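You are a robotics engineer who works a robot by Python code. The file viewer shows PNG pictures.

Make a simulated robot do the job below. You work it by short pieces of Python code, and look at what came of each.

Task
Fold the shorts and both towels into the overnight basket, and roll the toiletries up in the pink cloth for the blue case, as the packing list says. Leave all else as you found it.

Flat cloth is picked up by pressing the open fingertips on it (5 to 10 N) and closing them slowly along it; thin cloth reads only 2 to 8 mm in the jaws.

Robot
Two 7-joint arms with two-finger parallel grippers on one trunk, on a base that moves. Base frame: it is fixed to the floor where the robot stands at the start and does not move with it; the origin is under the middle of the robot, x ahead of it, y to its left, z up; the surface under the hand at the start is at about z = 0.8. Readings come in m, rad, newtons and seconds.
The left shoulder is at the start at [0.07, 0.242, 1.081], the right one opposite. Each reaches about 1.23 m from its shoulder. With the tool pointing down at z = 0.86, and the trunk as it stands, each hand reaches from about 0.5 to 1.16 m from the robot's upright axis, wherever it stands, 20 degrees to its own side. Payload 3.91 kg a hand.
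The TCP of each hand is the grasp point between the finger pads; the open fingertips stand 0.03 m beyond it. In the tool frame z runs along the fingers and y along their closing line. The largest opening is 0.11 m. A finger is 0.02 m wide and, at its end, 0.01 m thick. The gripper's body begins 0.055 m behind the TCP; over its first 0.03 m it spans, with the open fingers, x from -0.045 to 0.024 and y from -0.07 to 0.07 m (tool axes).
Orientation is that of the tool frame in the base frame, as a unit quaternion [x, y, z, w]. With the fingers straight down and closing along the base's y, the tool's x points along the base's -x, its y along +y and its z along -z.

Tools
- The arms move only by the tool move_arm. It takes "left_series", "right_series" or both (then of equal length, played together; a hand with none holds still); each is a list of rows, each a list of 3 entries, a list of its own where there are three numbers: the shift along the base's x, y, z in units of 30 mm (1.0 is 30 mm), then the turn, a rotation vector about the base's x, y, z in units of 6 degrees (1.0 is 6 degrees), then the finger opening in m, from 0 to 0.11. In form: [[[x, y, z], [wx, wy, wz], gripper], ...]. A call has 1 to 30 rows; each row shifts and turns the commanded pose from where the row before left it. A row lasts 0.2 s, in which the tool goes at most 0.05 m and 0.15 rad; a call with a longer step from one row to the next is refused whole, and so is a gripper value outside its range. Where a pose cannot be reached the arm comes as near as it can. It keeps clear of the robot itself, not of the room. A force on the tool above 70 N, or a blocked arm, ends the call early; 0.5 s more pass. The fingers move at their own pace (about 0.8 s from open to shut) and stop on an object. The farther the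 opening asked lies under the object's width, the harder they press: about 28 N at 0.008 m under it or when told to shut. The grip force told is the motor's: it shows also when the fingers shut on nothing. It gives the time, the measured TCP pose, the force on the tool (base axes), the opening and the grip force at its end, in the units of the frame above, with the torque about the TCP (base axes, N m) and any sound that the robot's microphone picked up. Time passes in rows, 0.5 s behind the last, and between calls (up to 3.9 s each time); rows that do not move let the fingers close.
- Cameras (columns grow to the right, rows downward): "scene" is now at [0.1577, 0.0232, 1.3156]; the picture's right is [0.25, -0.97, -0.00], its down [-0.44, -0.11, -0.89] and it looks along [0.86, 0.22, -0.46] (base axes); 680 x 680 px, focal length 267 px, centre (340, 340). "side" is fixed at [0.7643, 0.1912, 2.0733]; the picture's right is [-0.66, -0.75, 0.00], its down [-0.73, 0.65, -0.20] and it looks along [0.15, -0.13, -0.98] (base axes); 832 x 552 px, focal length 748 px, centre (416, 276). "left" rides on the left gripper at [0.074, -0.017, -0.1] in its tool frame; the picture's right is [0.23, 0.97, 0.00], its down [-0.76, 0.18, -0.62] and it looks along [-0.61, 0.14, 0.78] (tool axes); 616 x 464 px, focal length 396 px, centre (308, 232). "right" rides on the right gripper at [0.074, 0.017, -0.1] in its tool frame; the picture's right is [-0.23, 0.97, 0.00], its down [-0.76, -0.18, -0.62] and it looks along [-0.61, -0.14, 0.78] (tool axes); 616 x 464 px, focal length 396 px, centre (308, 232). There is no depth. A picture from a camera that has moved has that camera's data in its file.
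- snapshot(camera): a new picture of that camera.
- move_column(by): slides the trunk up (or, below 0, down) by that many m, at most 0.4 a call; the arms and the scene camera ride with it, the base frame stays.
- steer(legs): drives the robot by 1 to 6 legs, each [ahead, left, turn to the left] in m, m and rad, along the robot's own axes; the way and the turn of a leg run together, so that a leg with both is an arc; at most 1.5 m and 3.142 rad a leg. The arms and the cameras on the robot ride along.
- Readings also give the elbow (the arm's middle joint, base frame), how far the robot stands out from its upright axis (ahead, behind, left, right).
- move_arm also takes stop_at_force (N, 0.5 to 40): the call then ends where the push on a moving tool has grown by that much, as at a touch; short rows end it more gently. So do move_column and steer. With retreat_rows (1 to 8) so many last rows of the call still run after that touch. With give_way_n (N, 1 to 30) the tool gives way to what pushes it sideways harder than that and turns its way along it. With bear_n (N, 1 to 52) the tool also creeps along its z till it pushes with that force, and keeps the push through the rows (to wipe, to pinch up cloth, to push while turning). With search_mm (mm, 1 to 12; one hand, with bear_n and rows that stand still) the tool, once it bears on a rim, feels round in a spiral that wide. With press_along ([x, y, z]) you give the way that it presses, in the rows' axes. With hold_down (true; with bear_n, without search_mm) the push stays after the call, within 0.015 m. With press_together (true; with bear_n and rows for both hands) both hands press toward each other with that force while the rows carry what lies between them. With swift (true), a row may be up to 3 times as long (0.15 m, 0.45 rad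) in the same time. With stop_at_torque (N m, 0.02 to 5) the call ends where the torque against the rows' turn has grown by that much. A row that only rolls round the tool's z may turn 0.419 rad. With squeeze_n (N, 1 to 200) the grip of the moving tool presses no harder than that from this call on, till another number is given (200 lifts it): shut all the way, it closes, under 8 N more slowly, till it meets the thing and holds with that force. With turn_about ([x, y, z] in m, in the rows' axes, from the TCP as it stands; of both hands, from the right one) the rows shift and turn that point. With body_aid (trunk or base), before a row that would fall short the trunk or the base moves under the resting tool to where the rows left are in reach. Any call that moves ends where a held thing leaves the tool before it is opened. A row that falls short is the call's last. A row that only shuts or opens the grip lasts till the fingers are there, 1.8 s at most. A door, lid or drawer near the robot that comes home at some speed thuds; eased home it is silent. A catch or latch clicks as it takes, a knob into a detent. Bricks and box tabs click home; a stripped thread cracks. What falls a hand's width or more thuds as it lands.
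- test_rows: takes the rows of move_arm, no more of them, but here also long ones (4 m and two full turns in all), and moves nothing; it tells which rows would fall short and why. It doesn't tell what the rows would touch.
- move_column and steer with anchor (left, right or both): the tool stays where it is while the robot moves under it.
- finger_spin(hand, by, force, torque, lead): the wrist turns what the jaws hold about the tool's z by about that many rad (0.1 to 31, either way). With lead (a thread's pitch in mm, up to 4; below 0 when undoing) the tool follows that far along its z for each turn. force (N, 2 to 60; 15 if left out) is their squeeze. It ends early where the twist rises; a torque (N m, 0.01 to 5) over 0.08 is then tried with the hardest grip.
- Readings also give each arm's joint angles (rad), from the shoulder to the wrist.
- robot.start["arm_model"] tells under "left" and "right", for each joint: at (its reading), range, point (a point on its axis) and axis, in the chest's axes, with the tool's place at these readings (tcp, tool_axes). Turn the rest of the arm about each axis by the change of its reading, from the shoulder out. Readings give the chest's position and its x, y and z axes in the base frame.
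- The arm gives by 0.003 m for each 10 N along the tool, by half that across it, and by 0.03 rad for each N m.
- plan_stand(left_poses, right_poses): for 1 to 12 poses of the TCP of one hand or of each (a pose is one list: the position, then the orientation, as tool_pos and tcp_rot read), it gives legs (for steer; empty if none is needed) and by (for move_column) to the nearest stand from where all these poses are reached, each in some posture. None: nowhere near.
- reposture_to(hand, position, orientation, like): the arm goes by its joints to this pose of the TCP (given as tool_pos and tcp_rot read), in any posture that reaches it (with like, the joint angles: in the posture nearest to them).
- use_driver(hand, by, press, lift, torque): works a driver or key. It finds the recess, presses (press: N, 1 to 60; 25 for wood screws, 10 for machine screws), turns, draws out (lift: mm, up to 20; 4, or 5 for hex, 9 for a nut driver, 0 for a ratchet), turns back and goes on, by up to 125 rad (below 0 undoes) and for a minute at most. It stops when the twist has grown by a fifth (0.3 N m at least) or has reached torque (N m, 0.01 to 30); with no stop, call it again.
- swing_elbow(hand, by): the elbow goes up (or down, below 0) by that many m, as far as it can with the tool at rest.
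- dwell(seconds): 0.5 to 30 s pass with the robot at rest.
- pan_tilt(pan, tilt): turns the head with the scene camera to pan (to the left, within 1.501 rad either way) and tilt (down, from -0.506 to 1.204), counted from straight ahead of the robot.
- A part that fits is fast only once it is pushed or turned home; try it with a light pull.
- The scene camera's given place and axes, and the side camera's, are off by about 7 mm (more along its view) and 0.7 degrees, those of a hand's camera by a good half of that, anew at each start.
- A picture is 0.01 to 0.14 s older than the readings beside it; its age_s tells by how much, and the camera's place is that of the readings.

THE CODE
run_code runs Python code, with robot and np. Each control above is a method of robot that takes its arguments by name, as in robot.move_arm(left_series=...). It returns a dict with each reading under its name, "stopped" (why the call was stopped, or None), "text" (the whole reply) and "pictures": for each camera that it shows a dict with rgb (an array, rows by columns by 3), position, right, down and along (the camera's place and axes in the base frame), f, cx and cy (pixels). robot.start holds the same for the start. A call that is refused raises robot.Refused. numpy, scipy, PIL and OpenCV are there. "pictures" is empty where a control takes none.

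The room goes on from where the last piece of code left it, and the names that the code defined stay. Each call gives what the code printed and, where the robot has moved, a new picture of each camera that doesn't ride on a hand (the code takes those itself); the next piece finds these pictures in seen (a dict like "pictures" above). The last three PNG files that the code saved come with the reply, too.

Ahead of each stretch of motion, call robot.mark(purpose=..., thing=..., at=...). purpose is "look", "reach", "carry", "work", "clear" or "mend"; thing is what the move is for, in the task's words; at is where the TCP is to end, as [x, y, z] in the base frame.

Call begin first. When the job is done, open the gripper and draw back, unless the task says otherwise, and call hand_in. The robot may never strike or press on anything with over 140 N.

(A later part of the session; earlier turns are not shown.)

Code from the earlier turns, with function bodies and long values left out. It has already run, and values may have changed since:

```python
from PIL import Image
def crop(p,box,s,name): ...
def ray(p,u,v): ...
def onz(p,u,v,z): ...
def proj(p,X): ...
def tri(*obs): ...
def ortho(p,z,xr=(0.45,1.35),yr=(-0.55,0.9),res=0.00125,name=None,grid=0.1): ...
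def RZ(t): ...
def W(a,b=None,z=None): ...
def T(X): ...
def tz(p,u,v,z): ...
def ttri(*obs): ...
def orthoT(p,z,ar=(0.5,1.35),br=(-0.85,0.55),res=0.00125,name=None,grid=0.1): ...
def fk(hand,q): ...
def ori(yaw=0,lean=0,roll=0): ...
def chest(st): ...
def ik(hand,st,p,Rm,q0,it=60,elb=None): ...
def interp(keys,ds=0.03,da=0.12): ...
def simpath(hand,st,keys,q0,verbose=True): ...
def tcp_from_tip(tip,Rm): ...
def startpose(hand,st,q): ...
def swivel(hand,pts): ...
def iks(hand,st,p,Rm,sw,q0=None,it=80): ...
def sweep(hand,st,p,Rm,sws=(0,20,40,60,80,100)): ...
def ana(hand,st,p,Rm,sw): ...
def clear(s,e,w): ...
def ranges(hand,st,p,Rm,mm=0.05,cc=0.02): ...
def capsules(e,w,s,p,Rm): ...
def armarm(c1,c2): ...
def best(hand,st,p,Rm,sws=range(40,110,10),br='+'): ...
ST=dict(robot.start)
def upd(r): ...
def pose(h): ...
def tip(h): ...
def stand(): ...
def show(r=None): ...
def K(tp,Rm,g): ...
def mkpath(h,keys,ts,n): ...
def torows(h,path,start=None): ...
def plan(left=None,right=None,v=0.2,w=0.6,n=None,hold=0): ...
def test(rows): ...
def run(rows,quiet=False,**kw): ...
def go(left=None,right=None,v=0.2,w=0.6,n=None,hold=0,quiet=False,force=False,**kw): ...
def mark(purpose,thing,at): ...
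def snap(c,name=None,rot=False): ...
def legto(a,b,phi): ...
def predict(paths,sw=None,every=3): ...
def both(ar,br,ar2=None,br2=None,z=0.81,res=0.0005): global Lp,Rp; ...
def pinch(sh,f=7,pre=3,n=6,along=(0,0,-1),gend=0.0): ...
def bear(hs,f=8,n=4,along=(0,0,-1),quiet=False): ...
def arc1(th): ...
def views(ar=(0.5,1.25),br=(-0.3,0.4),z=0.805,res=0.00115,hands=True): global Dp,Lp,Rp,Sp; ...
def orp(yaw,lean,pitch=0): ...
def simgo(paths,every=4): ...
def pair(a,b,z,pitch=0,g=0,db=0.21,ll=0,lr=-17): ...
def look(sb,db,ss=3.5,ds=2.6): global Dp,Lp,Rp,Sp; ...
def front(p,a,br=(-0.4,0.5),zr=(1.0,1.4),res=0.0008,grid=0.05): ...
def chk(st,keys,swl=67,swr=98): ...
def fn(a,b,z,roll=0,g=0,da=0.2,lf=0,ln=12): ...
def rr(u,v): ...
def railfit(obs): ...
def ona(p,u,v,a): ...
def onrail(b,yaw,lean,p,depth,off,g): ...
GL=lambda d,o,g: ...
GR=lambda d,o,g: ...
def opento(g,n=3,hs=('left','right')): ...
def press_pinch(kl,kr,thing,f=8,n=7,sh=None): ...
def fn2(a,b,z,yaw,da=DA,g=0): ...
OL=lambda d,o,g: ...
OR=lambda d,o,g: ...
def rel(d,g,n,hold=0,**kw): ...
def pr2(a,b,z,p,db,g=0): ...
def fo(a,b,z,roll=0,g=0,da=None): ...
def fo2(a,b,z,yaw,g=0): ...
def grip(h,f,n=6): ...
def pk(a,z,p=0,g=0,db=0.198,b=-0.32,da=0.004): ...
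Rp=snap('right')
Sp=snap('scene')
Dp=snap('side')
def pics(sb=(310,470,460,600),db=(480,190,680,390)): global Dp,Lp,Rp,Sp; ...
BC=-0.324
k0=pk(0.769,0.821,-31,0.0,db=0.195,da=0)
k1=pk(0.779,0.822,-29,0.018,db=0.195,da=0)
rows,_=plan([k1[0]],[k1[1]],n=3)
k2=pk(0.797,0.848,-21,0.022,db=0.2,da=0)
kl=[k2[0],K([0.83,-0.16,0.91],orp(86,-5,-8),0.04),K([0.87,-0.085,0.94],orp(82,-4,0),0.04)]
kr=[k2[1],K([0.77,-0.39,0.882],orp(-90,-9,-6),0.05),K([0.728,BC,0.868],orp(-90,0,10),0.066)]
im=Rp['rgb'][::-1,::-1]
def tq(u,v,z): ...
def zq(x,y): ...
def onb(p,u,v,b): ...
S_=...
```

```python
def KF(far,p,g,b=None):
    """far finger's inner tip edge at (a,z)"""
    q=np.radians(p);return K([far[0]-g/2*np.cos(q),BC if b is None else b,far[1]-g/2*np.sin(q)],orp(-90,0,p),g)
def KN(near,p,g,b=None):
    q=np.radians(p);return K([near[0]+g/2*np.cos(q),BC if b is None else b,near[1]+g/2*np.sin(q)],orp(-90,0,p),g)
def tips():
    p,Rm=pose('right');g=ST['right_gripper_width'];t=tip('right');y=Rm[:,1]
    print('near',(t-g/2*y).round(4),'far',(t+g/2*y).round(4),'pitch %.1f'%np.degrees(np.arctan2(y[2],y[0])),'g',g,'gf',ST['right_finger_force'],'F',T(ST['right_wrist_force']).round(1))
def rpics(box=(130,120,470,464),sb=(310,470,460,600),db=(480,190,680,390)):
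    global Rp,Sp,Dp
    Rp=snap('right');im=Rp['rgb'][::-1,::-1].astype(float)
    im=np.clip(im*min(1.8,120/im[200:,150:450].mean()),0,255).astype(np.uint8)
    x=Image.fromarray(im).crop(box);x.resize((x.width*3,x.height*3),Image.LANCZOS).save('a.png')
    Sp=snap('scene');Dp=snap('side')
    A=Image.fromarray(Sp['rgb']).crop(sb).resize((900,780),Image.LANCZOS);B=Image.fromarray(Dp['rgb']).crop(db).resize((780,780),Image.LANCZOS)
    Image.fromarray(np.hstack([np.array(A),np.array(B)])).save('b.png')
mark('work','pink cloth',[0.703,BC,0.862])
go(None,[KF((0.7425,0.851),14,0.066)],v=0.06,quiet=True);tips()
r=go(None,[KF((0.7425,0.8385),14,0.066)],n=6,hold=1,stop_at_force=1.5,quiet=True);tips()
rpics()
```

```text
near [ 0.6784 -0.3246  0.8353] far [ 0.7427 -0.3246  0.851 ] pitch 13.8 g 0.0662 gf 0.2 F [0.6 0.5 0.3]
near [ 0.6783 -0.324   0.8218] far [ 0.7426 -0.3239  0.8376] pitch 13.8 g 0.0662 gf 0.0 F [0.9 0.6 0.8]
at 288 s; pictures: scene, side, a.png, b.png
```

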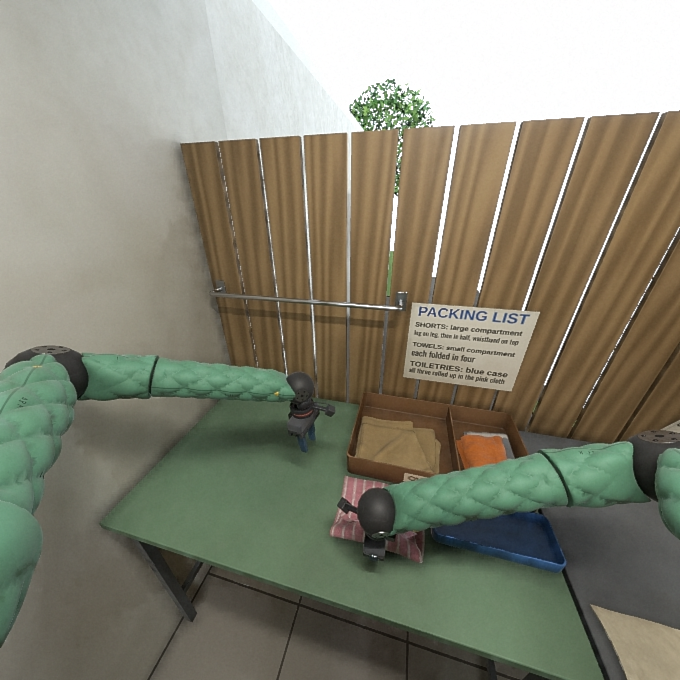

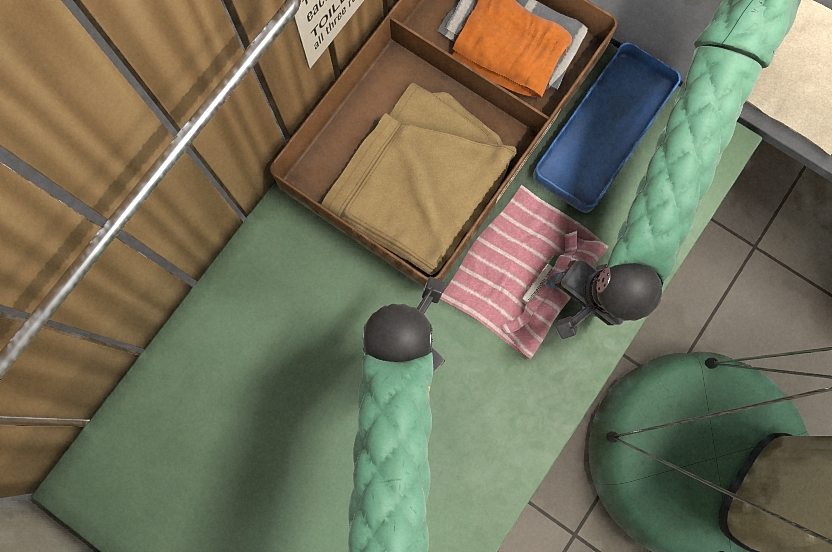

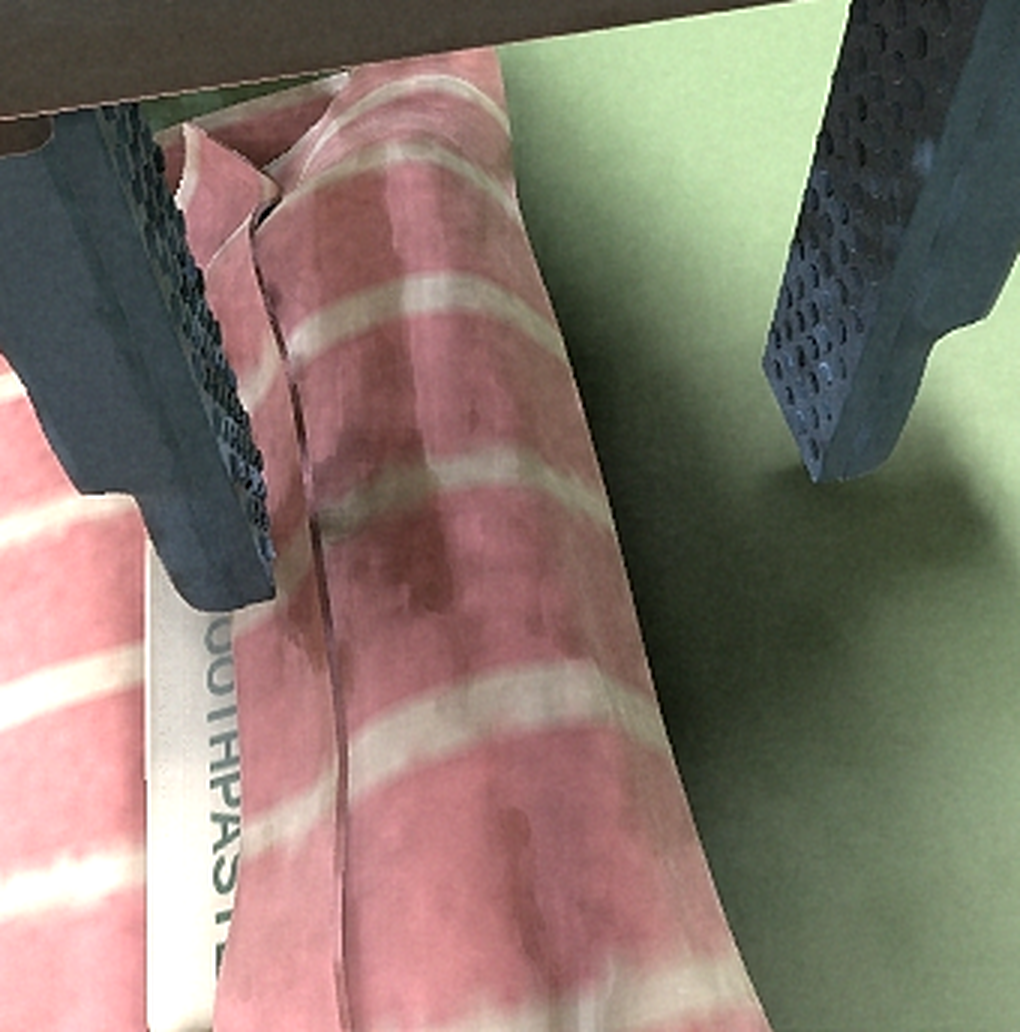

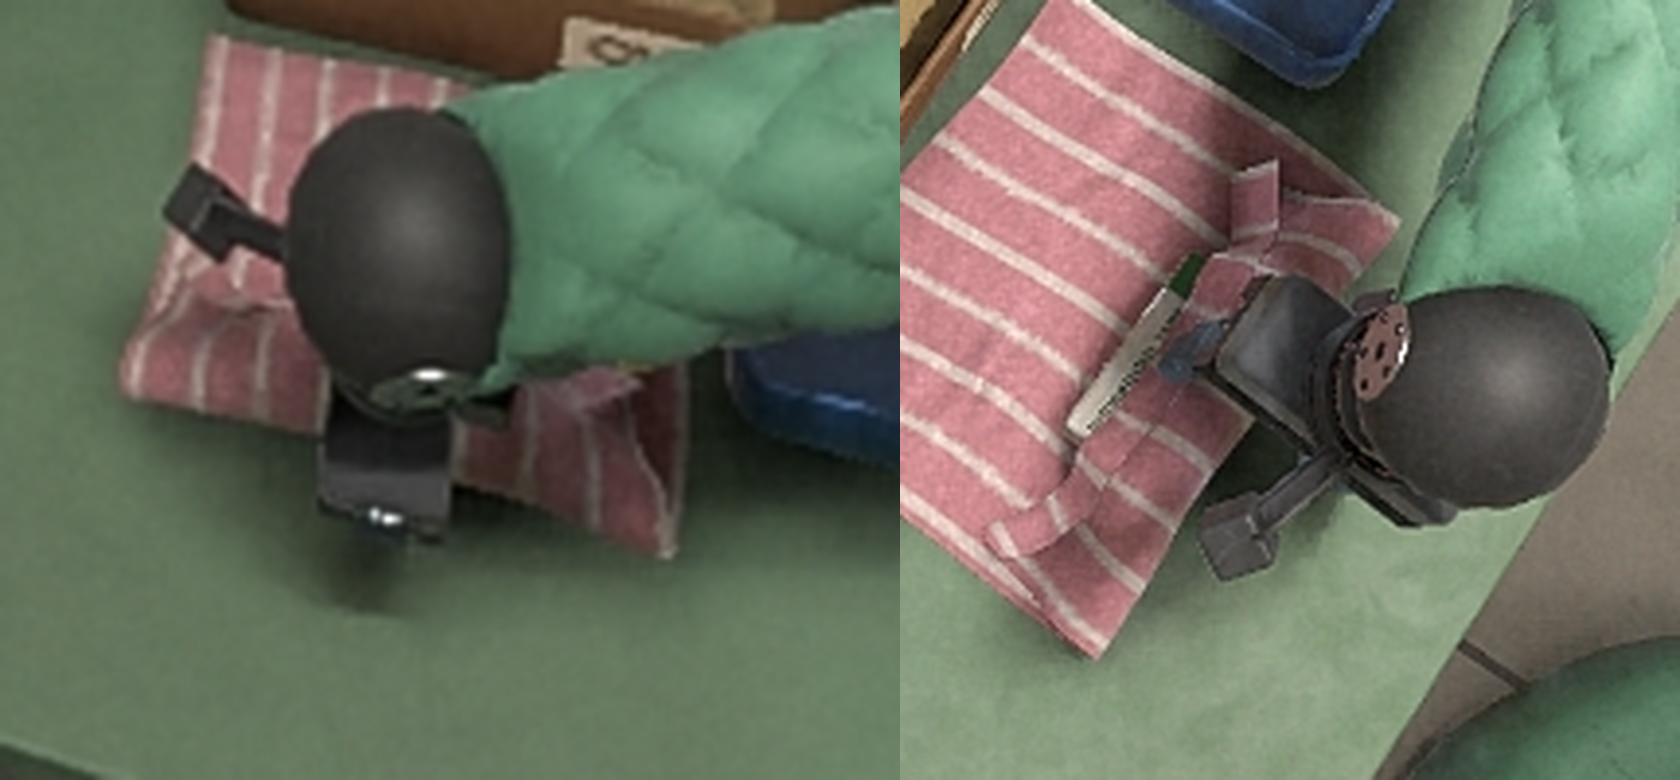

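```python
C0=np.array([0.7227765,-0.24756918,1.0007])
def ray_now(x,y):
    u,v=rr(130+x/3,120+y/3);A=T(onz(Rp,u,v,0.83));C=T(Rp['position']);return C,(A-C)/np.linalg.norm(A-C)
def inter(P0,xy):
    d0=(np.array(P0)-C0);d0/=np.linalg.norm(d0);C,d=ray_now(*xy)
    M=np.stack([d0,-d],1);t=np.linalg.lstsq(M,C-C0,rcond=None)[0];X0=C0+t[0]*d0;X1=C+t[1]*d
    return ((X0+X1)/2).round(4),round(float(np.linalg.norm(X0-X1)),4)
print(T(Rp['position']))
for nm,P0,xy in[('A hem',(0.7374,-0.2979,0.83),(343,792)),('B hem',(0.7368,-0.3299,0.83),(318,535)),('C hem',(0.7383,-0.36,0.83),(288,360)),('A crest',(0.7527,-0.2952,0.83),(240,852)),('A rear',(0.7069,-0.2951,0.83),(665,725)),('B rear',(0.7042,-0.3209,0.83),(608,510)),('C rear',(0.7035,-0.3487,0.83),(560,345)),('A top',(0.719,-0.2999,0.83),(530,695)),('B top',(0.7149,-0.3304,0.83),(500,465)),('paste far',(0.7678,-0.3022,0.826),(146,830))]:
    print(nm,inter(P0,xy))
for z in(0.82,0.826,0.832):print(z,tq(130+146/3,120+830/3,z),tq(130+343/3,120+792/3,z))
```

```text
[ 0.69599292 -0.24946917  0.9611    ]
A hem (array([ 0.737 , -0.2947,  0.8375]), 0.0019)
B hem (array([ 0.7365, -0.3267,  0.8358]), 0.0009)
C hem (array([ 0.7382, -0.3574,  0.8333]), 0.001)
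A crest (array([ 0.7532, -0.295 ,  0.8278]), 0.0015)
A rear (array([ 0.7039, -0.304 ,  0.7966]), 0.0008)
B rear (array([ 0.7023, -0.3279,  0.8145]), 0.0008)
C rear (array([ 0.7017, -0.3582,  0.814 ]), 0.0001)
A top (array([ 0.7184, -0.3044,  0.818 ]), 0.0017)
B top (array([ 0.7142, -0.3337,  0.8247]), 0.0016)
paste far (array([ 0.7702, -0.3046,  0.817 ]), 0.0008)
0.82 [ 0.7687 -0.303   0.82  ] [ 0.7429 -0.3     0.82  ]
0.826 [ 0.7656 -0.3007  0.826 ] [ 0.7409 -0.2979  0.826 ]
0.832 [ 0.7625 -0.2985  0.832 ] [ 0.7389 -0.2957  0.832 ]
at 288 s; pictures: none, as the robot has not moved
```

```python
r=go(None,[KF((0.7415,0.8225),9,0.066)],n=7,hold=1,stop_at_force=1.5,quiet=True);tips()
rpics()
```

```text
near [ 0.6759 -0.324   0.8122] far [ 0.7413 -0.3241  0.823 ] pitch 9.4 g 0.0662 gf 0.1 F [0.5 0.2 0.4]
at 290 s; pictures: scene, side, a.png, b.png
```

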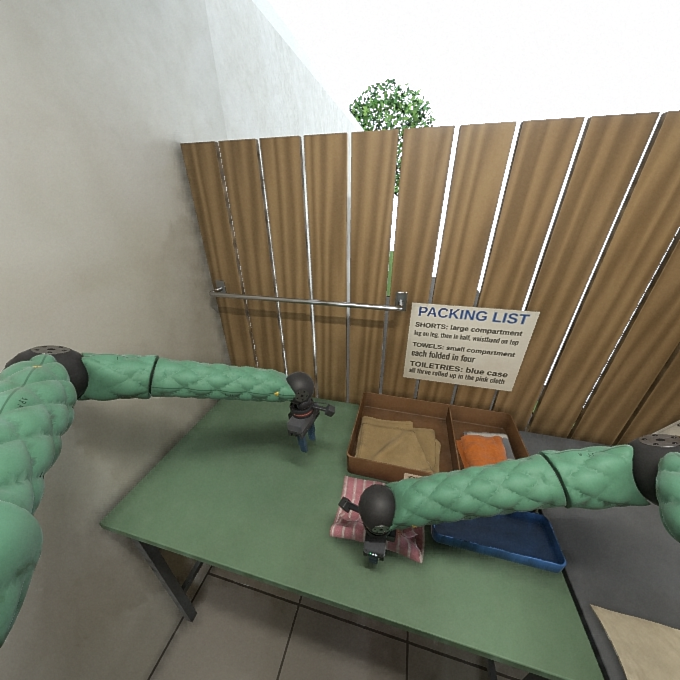

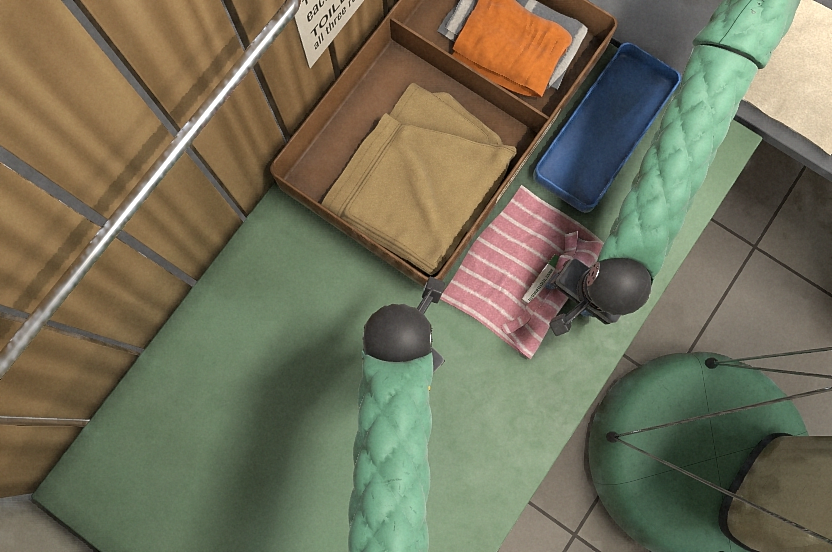

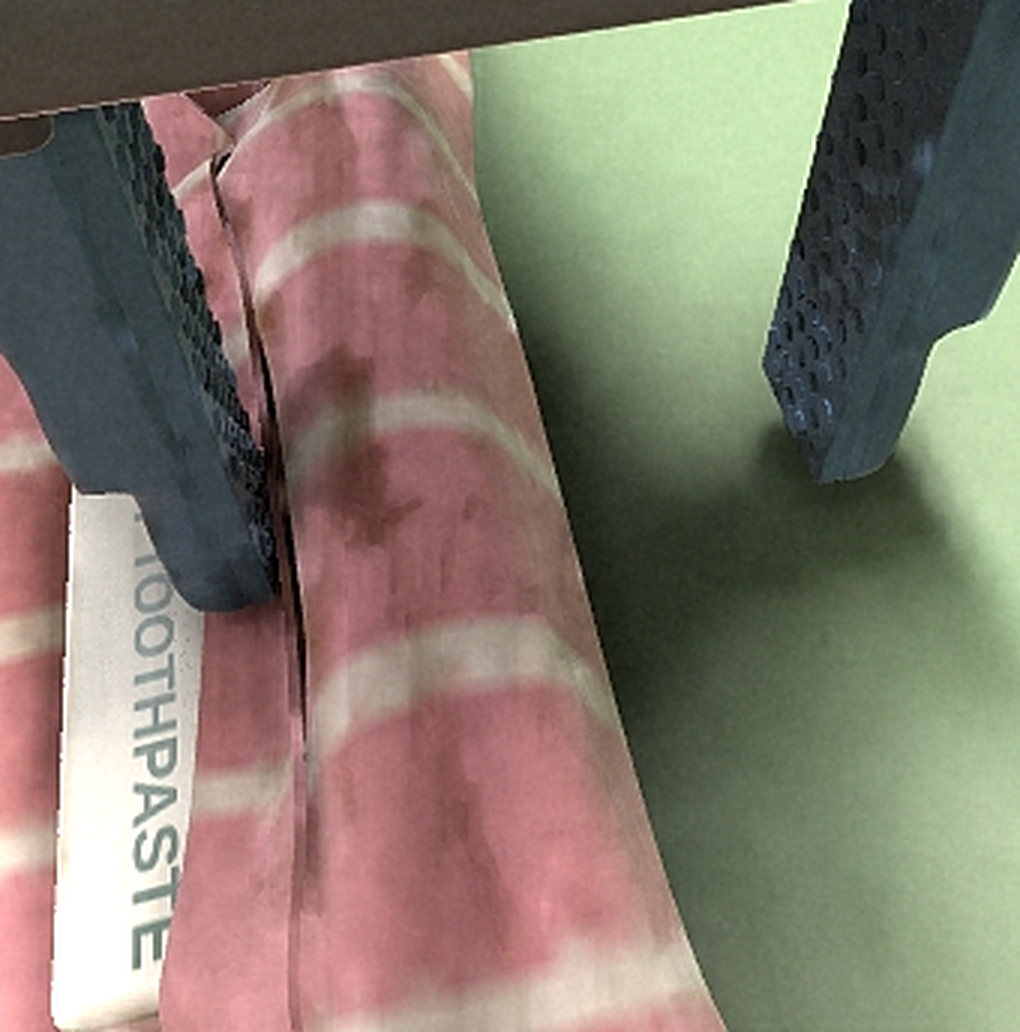

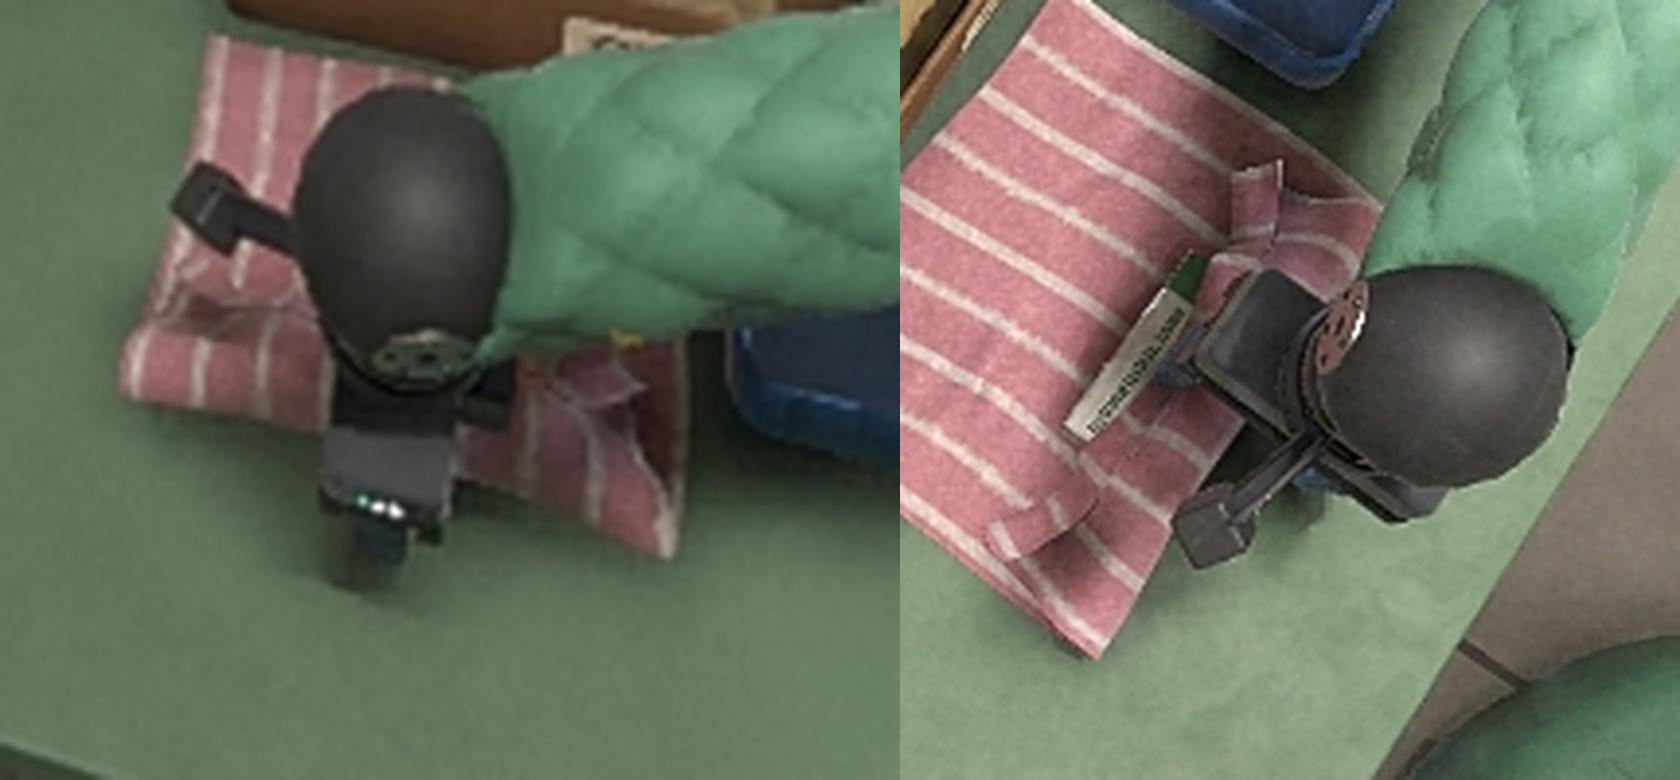

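```python
mark('work','pink cloth',[0.733,BC,0.85])
r=go(None,[KF((0.7435,0.8275),9,0.066),KF((0.752,0.8283),9,0.066),KF((0.757,0.8258),9,0.066),KF((0.768,0.8258),9,0.066)],v=0.02,quiet=True,stop_at_force=5);tips()
rpics()
```

```text
near [ 0.7026 -0.3241  0.8157] far [ 0.768  -0.3241  0.826 ] pitch 8.9 g 0.0662 gf 0.0 F [0.3 0.2 0.2]
at 292 s; pictures: scene, side, a.png, b.png
```

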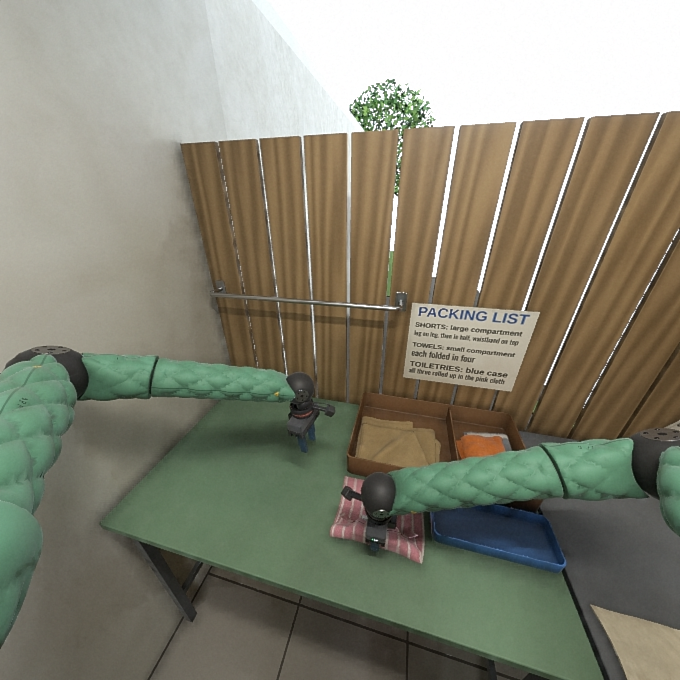

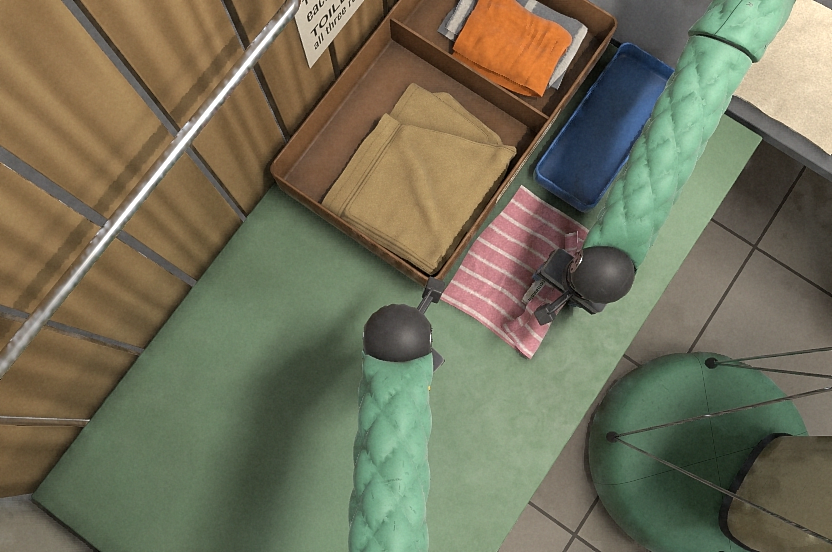

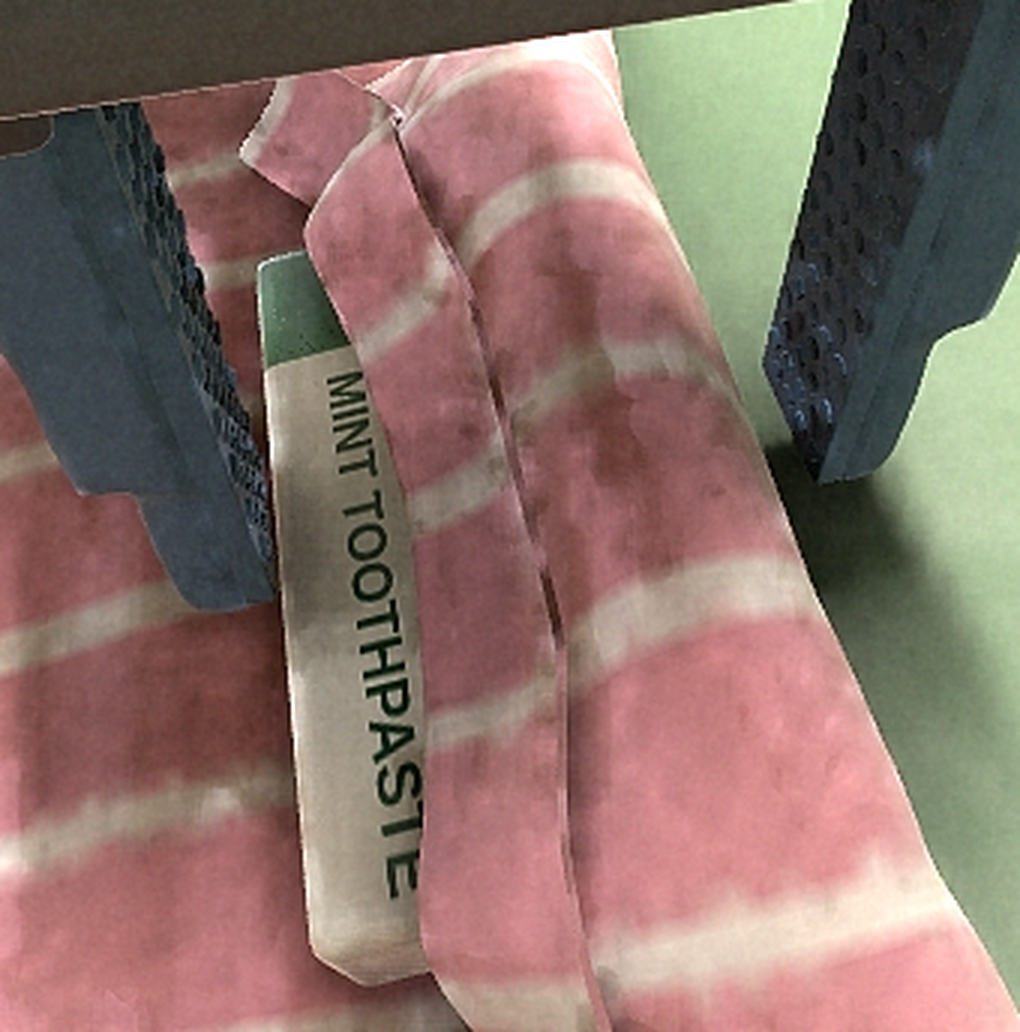

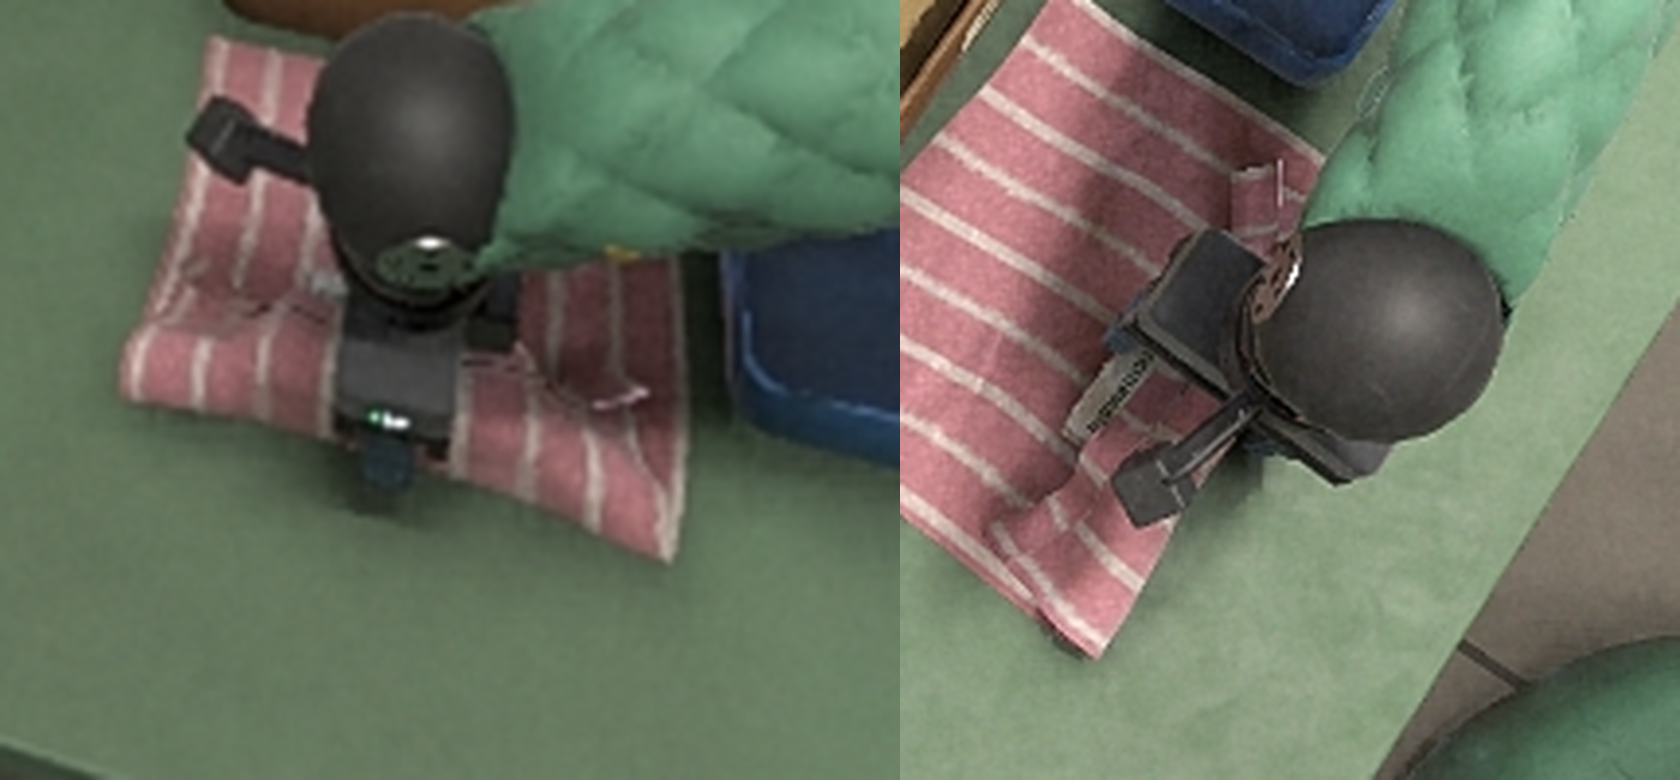

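```python
mark('work','pink cloth',[0.729,BC,0.84])
go(None,[KF((0.776,0.826),8,0.076),KF((0.777,0.8125),3,0.076)],v=0.03,quiet=True,stop_at_force=4);tips()
rows,_=plan(None,[KN((0.7055,0.8088),3,0.05)],n=7,hold=3)
for i,x in enumerate(rows['right']):
    rows['right'][i]=[x[0],x[1],float(max(0.076-(i+1)*0.0042,0.036))]
run(rows,quiet=True,squeeze_n=4);tips()
rpics()
```

```text
near [ 0.7009 -0.3238  0.8085] far [ 0.777  -0.324   0.8124] pitch 2.9 g 0.0762 gf 0.1 F [ 0.3  0.2 -0.4]
near [ 0.7069 -0.3243  0.8091] far [ 0.7543 -0.324   0.8115] pitch 2.9 g 0.0475 gf 2.6 F [ 1.2 -0.2  2.4]
at 307 s; pictures: scene, side, a.png, b.png
```

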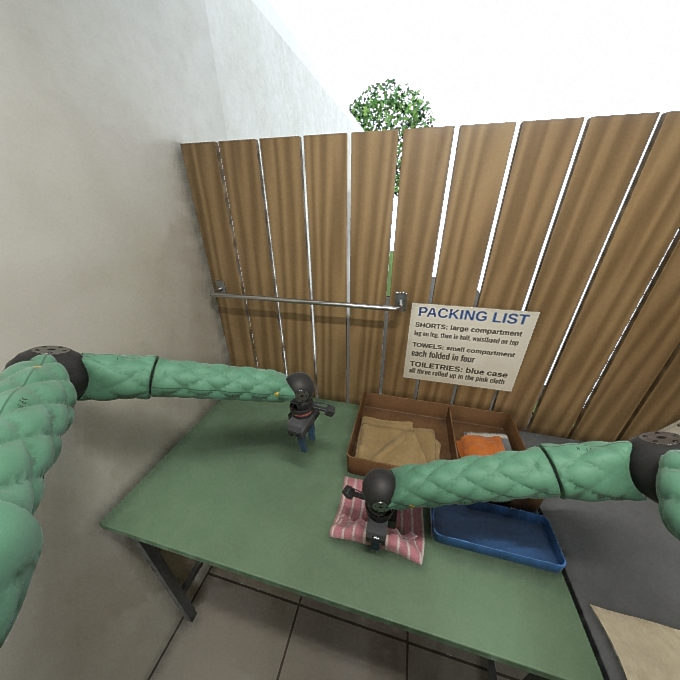

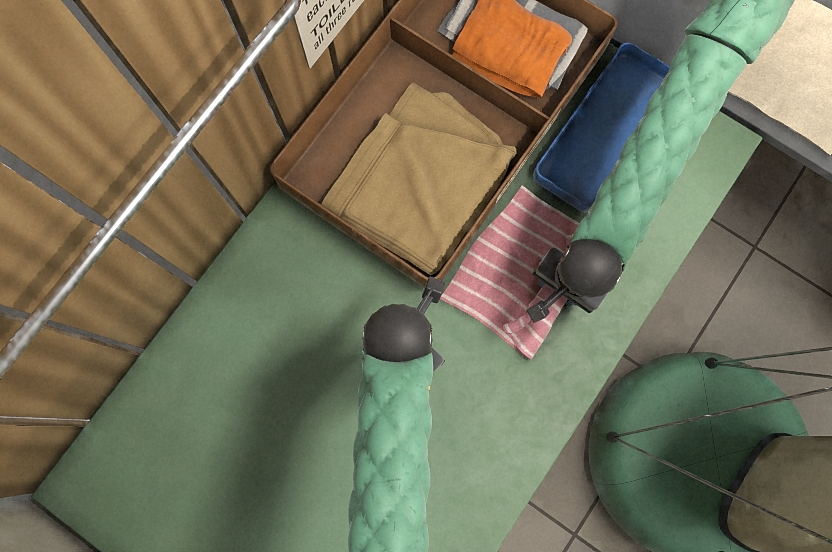

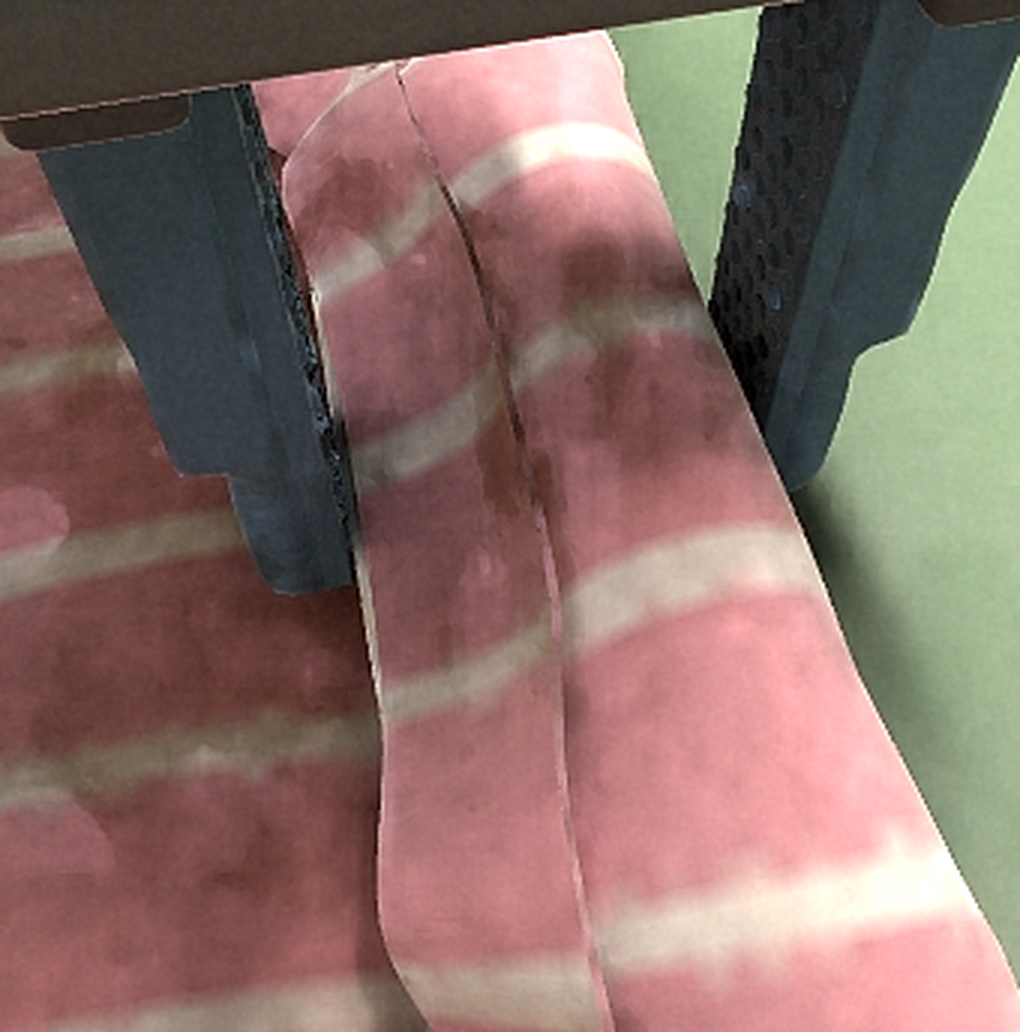

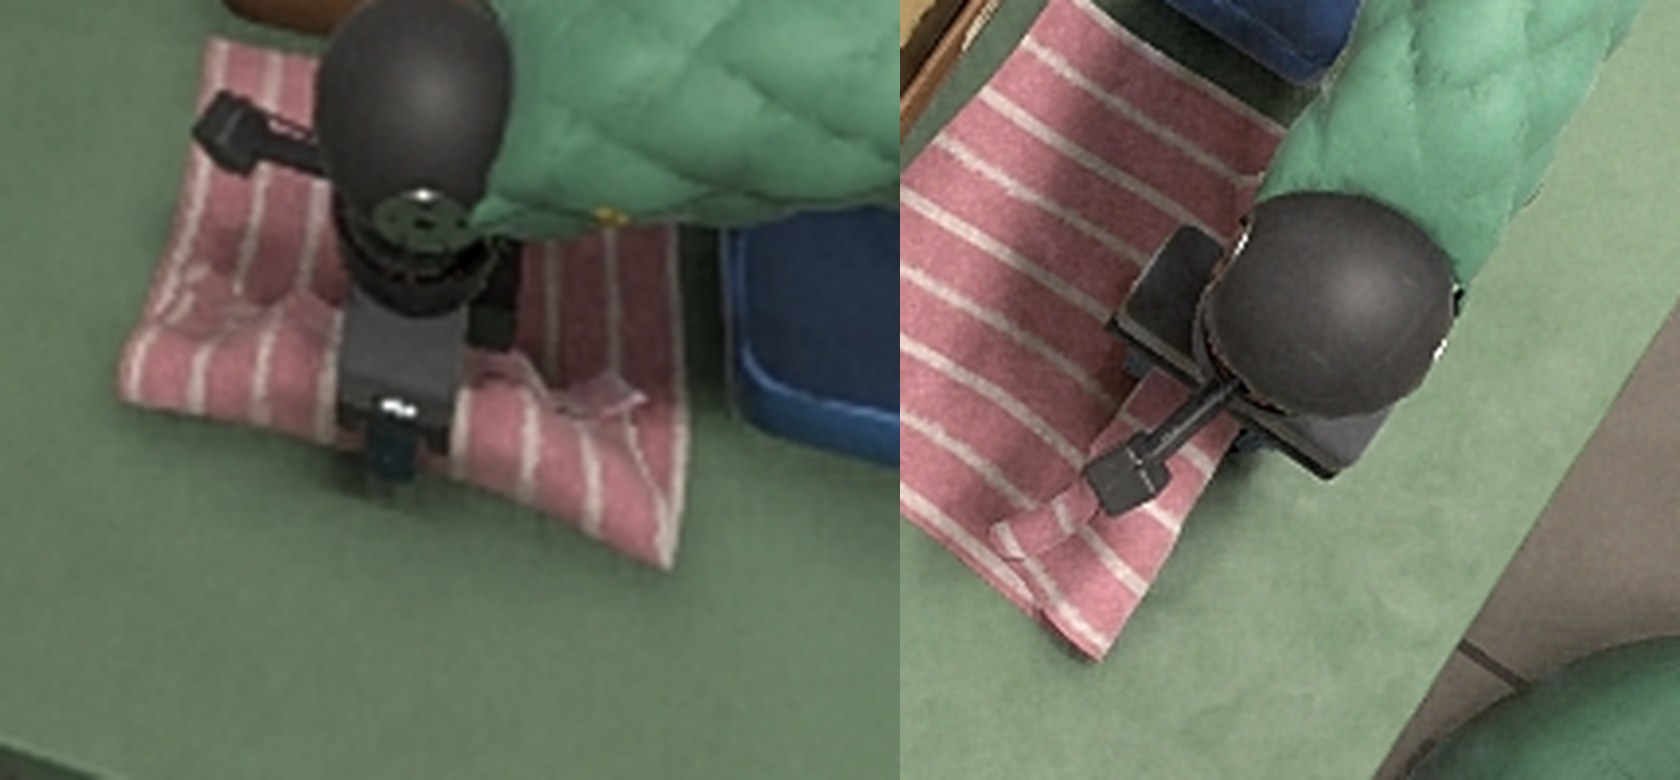

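```python
def stroke_keys(far1,p1,g,n=4):
    p,Rm=pose('right');y=Rm[:,1];far0=(tip('right')+g/2*y)[[0,2]];p0=np.degrees(np.arctan2(y[2],y[0]))
    ks=[]
    for s in np.linspace(0,1,n+1)[1:]:
        f=far0+(np.array(far1)-far0)*np.array([s,min(1,1.5*s)]);k=KF(f,p0+(p1-p0)*s,g);ks.append((k[0],k[1],0.0))
    return ks
ks=stroke_keys((0.739,0.8138),-57,0.0465)
rows,paths=plan(None,ks,v=0.05,w=0.5);t=test(rows);print(len(rows['right']),t);predict(paths,every=4)
mark('work','pink cloth',[0.752,BC,0.85])
if t=='every row is in reach':
    r=run(rows,squeeze_n=5,stop_at_force=10);tips()
rpics()
```

```text
11 every row is in reach
 0 | l m0.64 e[0.58 0.3  1.33] c0.09 | r m0.58 e[ 0.73 -0.78  1.24] c0.16 aa 0.13
 4 | l m0.64 e[0.58 0.3  1.33] c0.09 | r m0.63 e[ 0.73 -0.77  1.23] c0.15 aa 0.10
 8 | l m0.64 e[0.58 0.3  1.33] c0.09 | r m0.52 e[ 0.73 -0.74  1.2 ] c0.10 aa 0.11
10 | l m0.64 e[0.58 0.3  1.33] c0.09 | r m0.42 e[ 0.73 -0.72  1.19] c0.08 aa 0.13
stopped: None t 309.8 ["right joints allow a turn about the tool's z of: [3.84, -2.443]"]
l tip [ 0.87   -0.0839  0.9402] z [-0.02 -0.07 -1.  ] x [-0.14 -0.99  0.07] w 0.0403 gf 0.0 F [-0.2  0.3  0.5] 
   elb [0.57 0.3  1.34] sw 79 q [ 1.47  0.95 -1.86  1.9  -1.71  1.18 -0.74]
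r tip [ 0.7264 -0.3237  0.8331] z [-0.84  0.01 -0.55] x [0.01 1.   0.  ] w 0.0474 gf 4.4 F [-0.3 -2.1  0.3] 
   elb [ 0.71 -0.74  1.17] sw 88 q [ 1.16  0.33 -1.8   1.42 -1.03  1.62 -0.52]
stand (np.float64(0.161), np.float64(-0.358), np.float64(0.1), 0.302)
near [ 0.7134 -0.3237  0.8529] far [ 0.7394 -0.3237  0.8133] pitch -56.7 g 0.0474 gf 4.4 F [-0.3 -2.1  0.3]
at 311 s; pictures: scene, side, a.png, b.png
```

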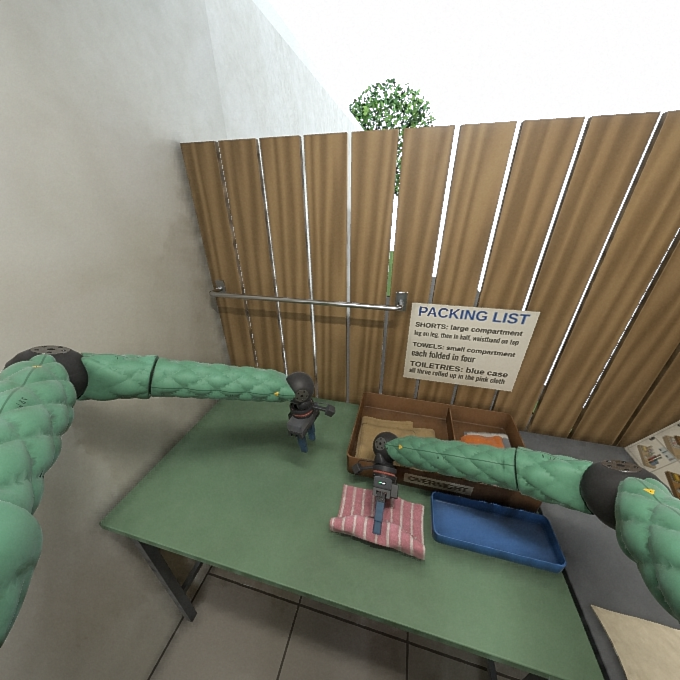

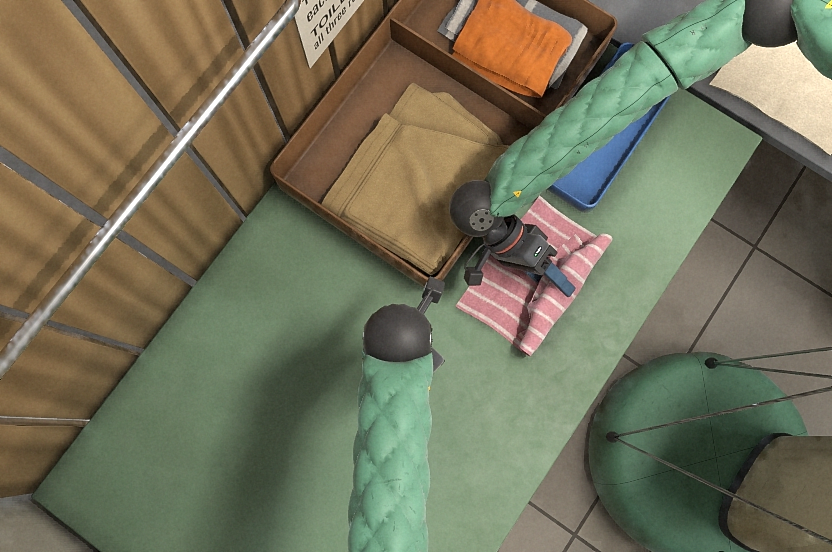

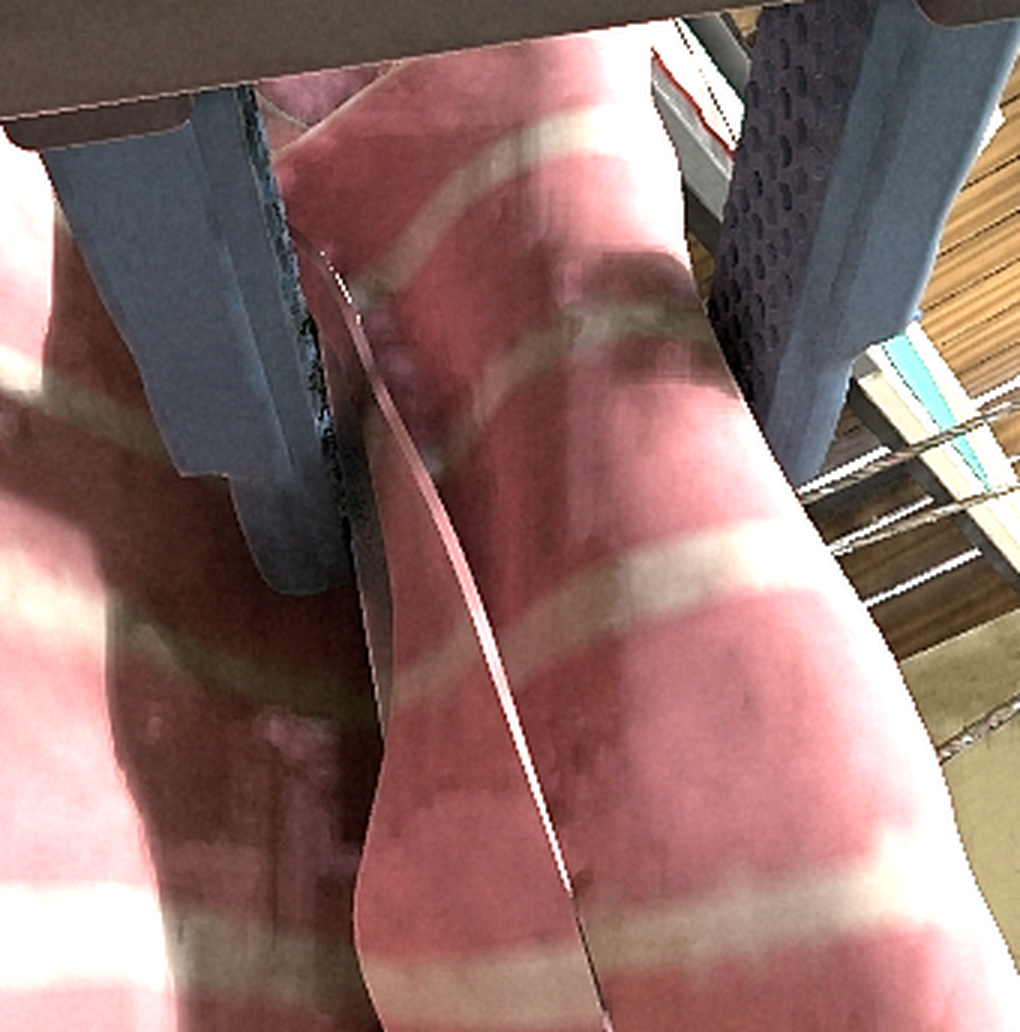

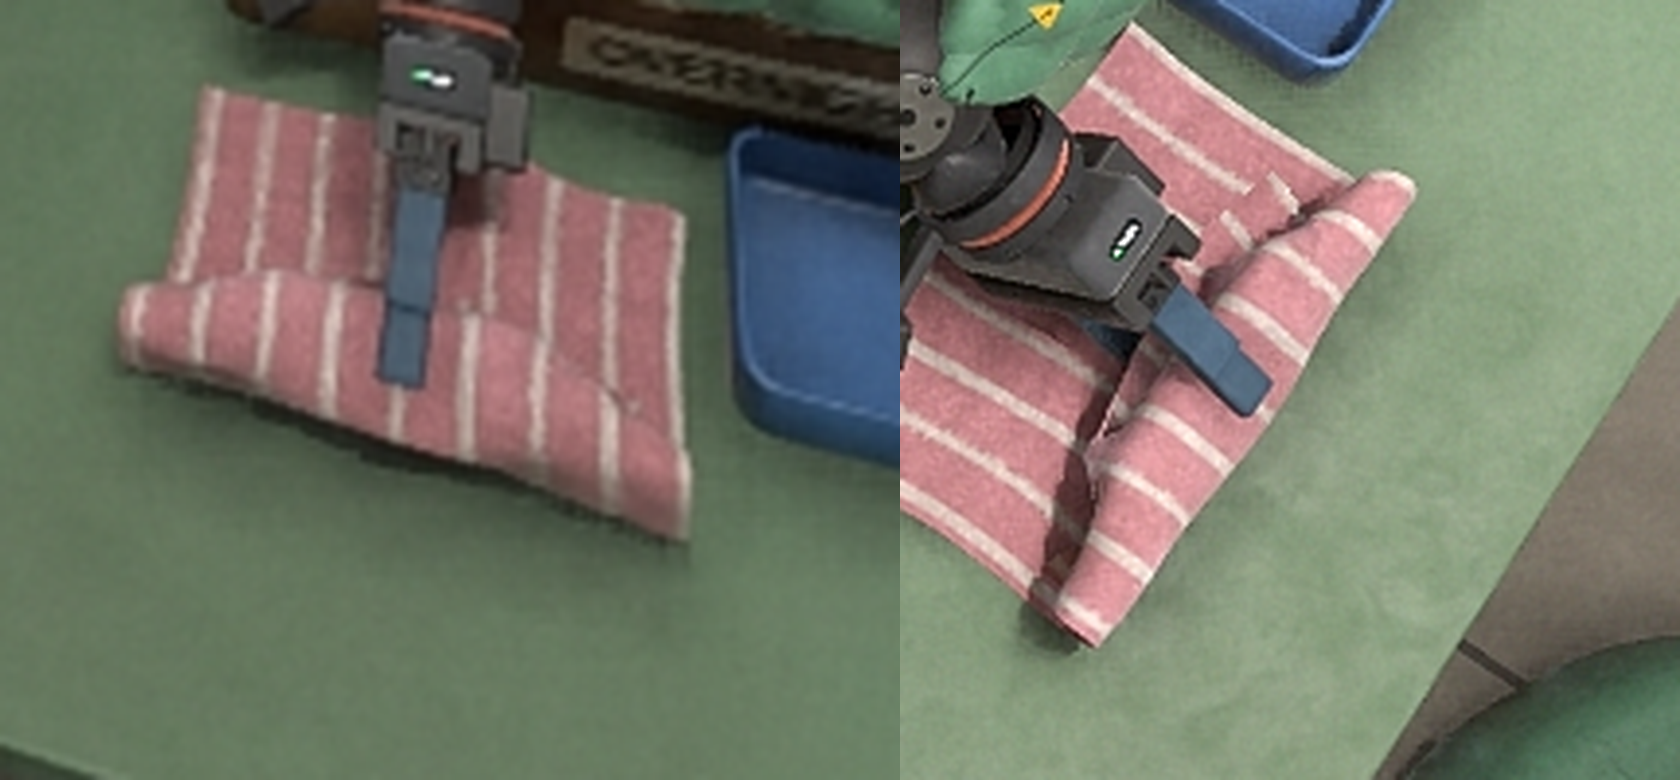

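```python
Rp=snap('right');im=Rp['rgb'][::-1,::-1]
Image.fromarray(im).resize((1386,1044),Image.LANCZOS).save('a.png')
views(ar=(0.62,0.92),br=(-0.48,-0.16),z=0.805,res=0.00045,hands=False)
```

```text
at 313 s; pictures: a.png, b.png
```

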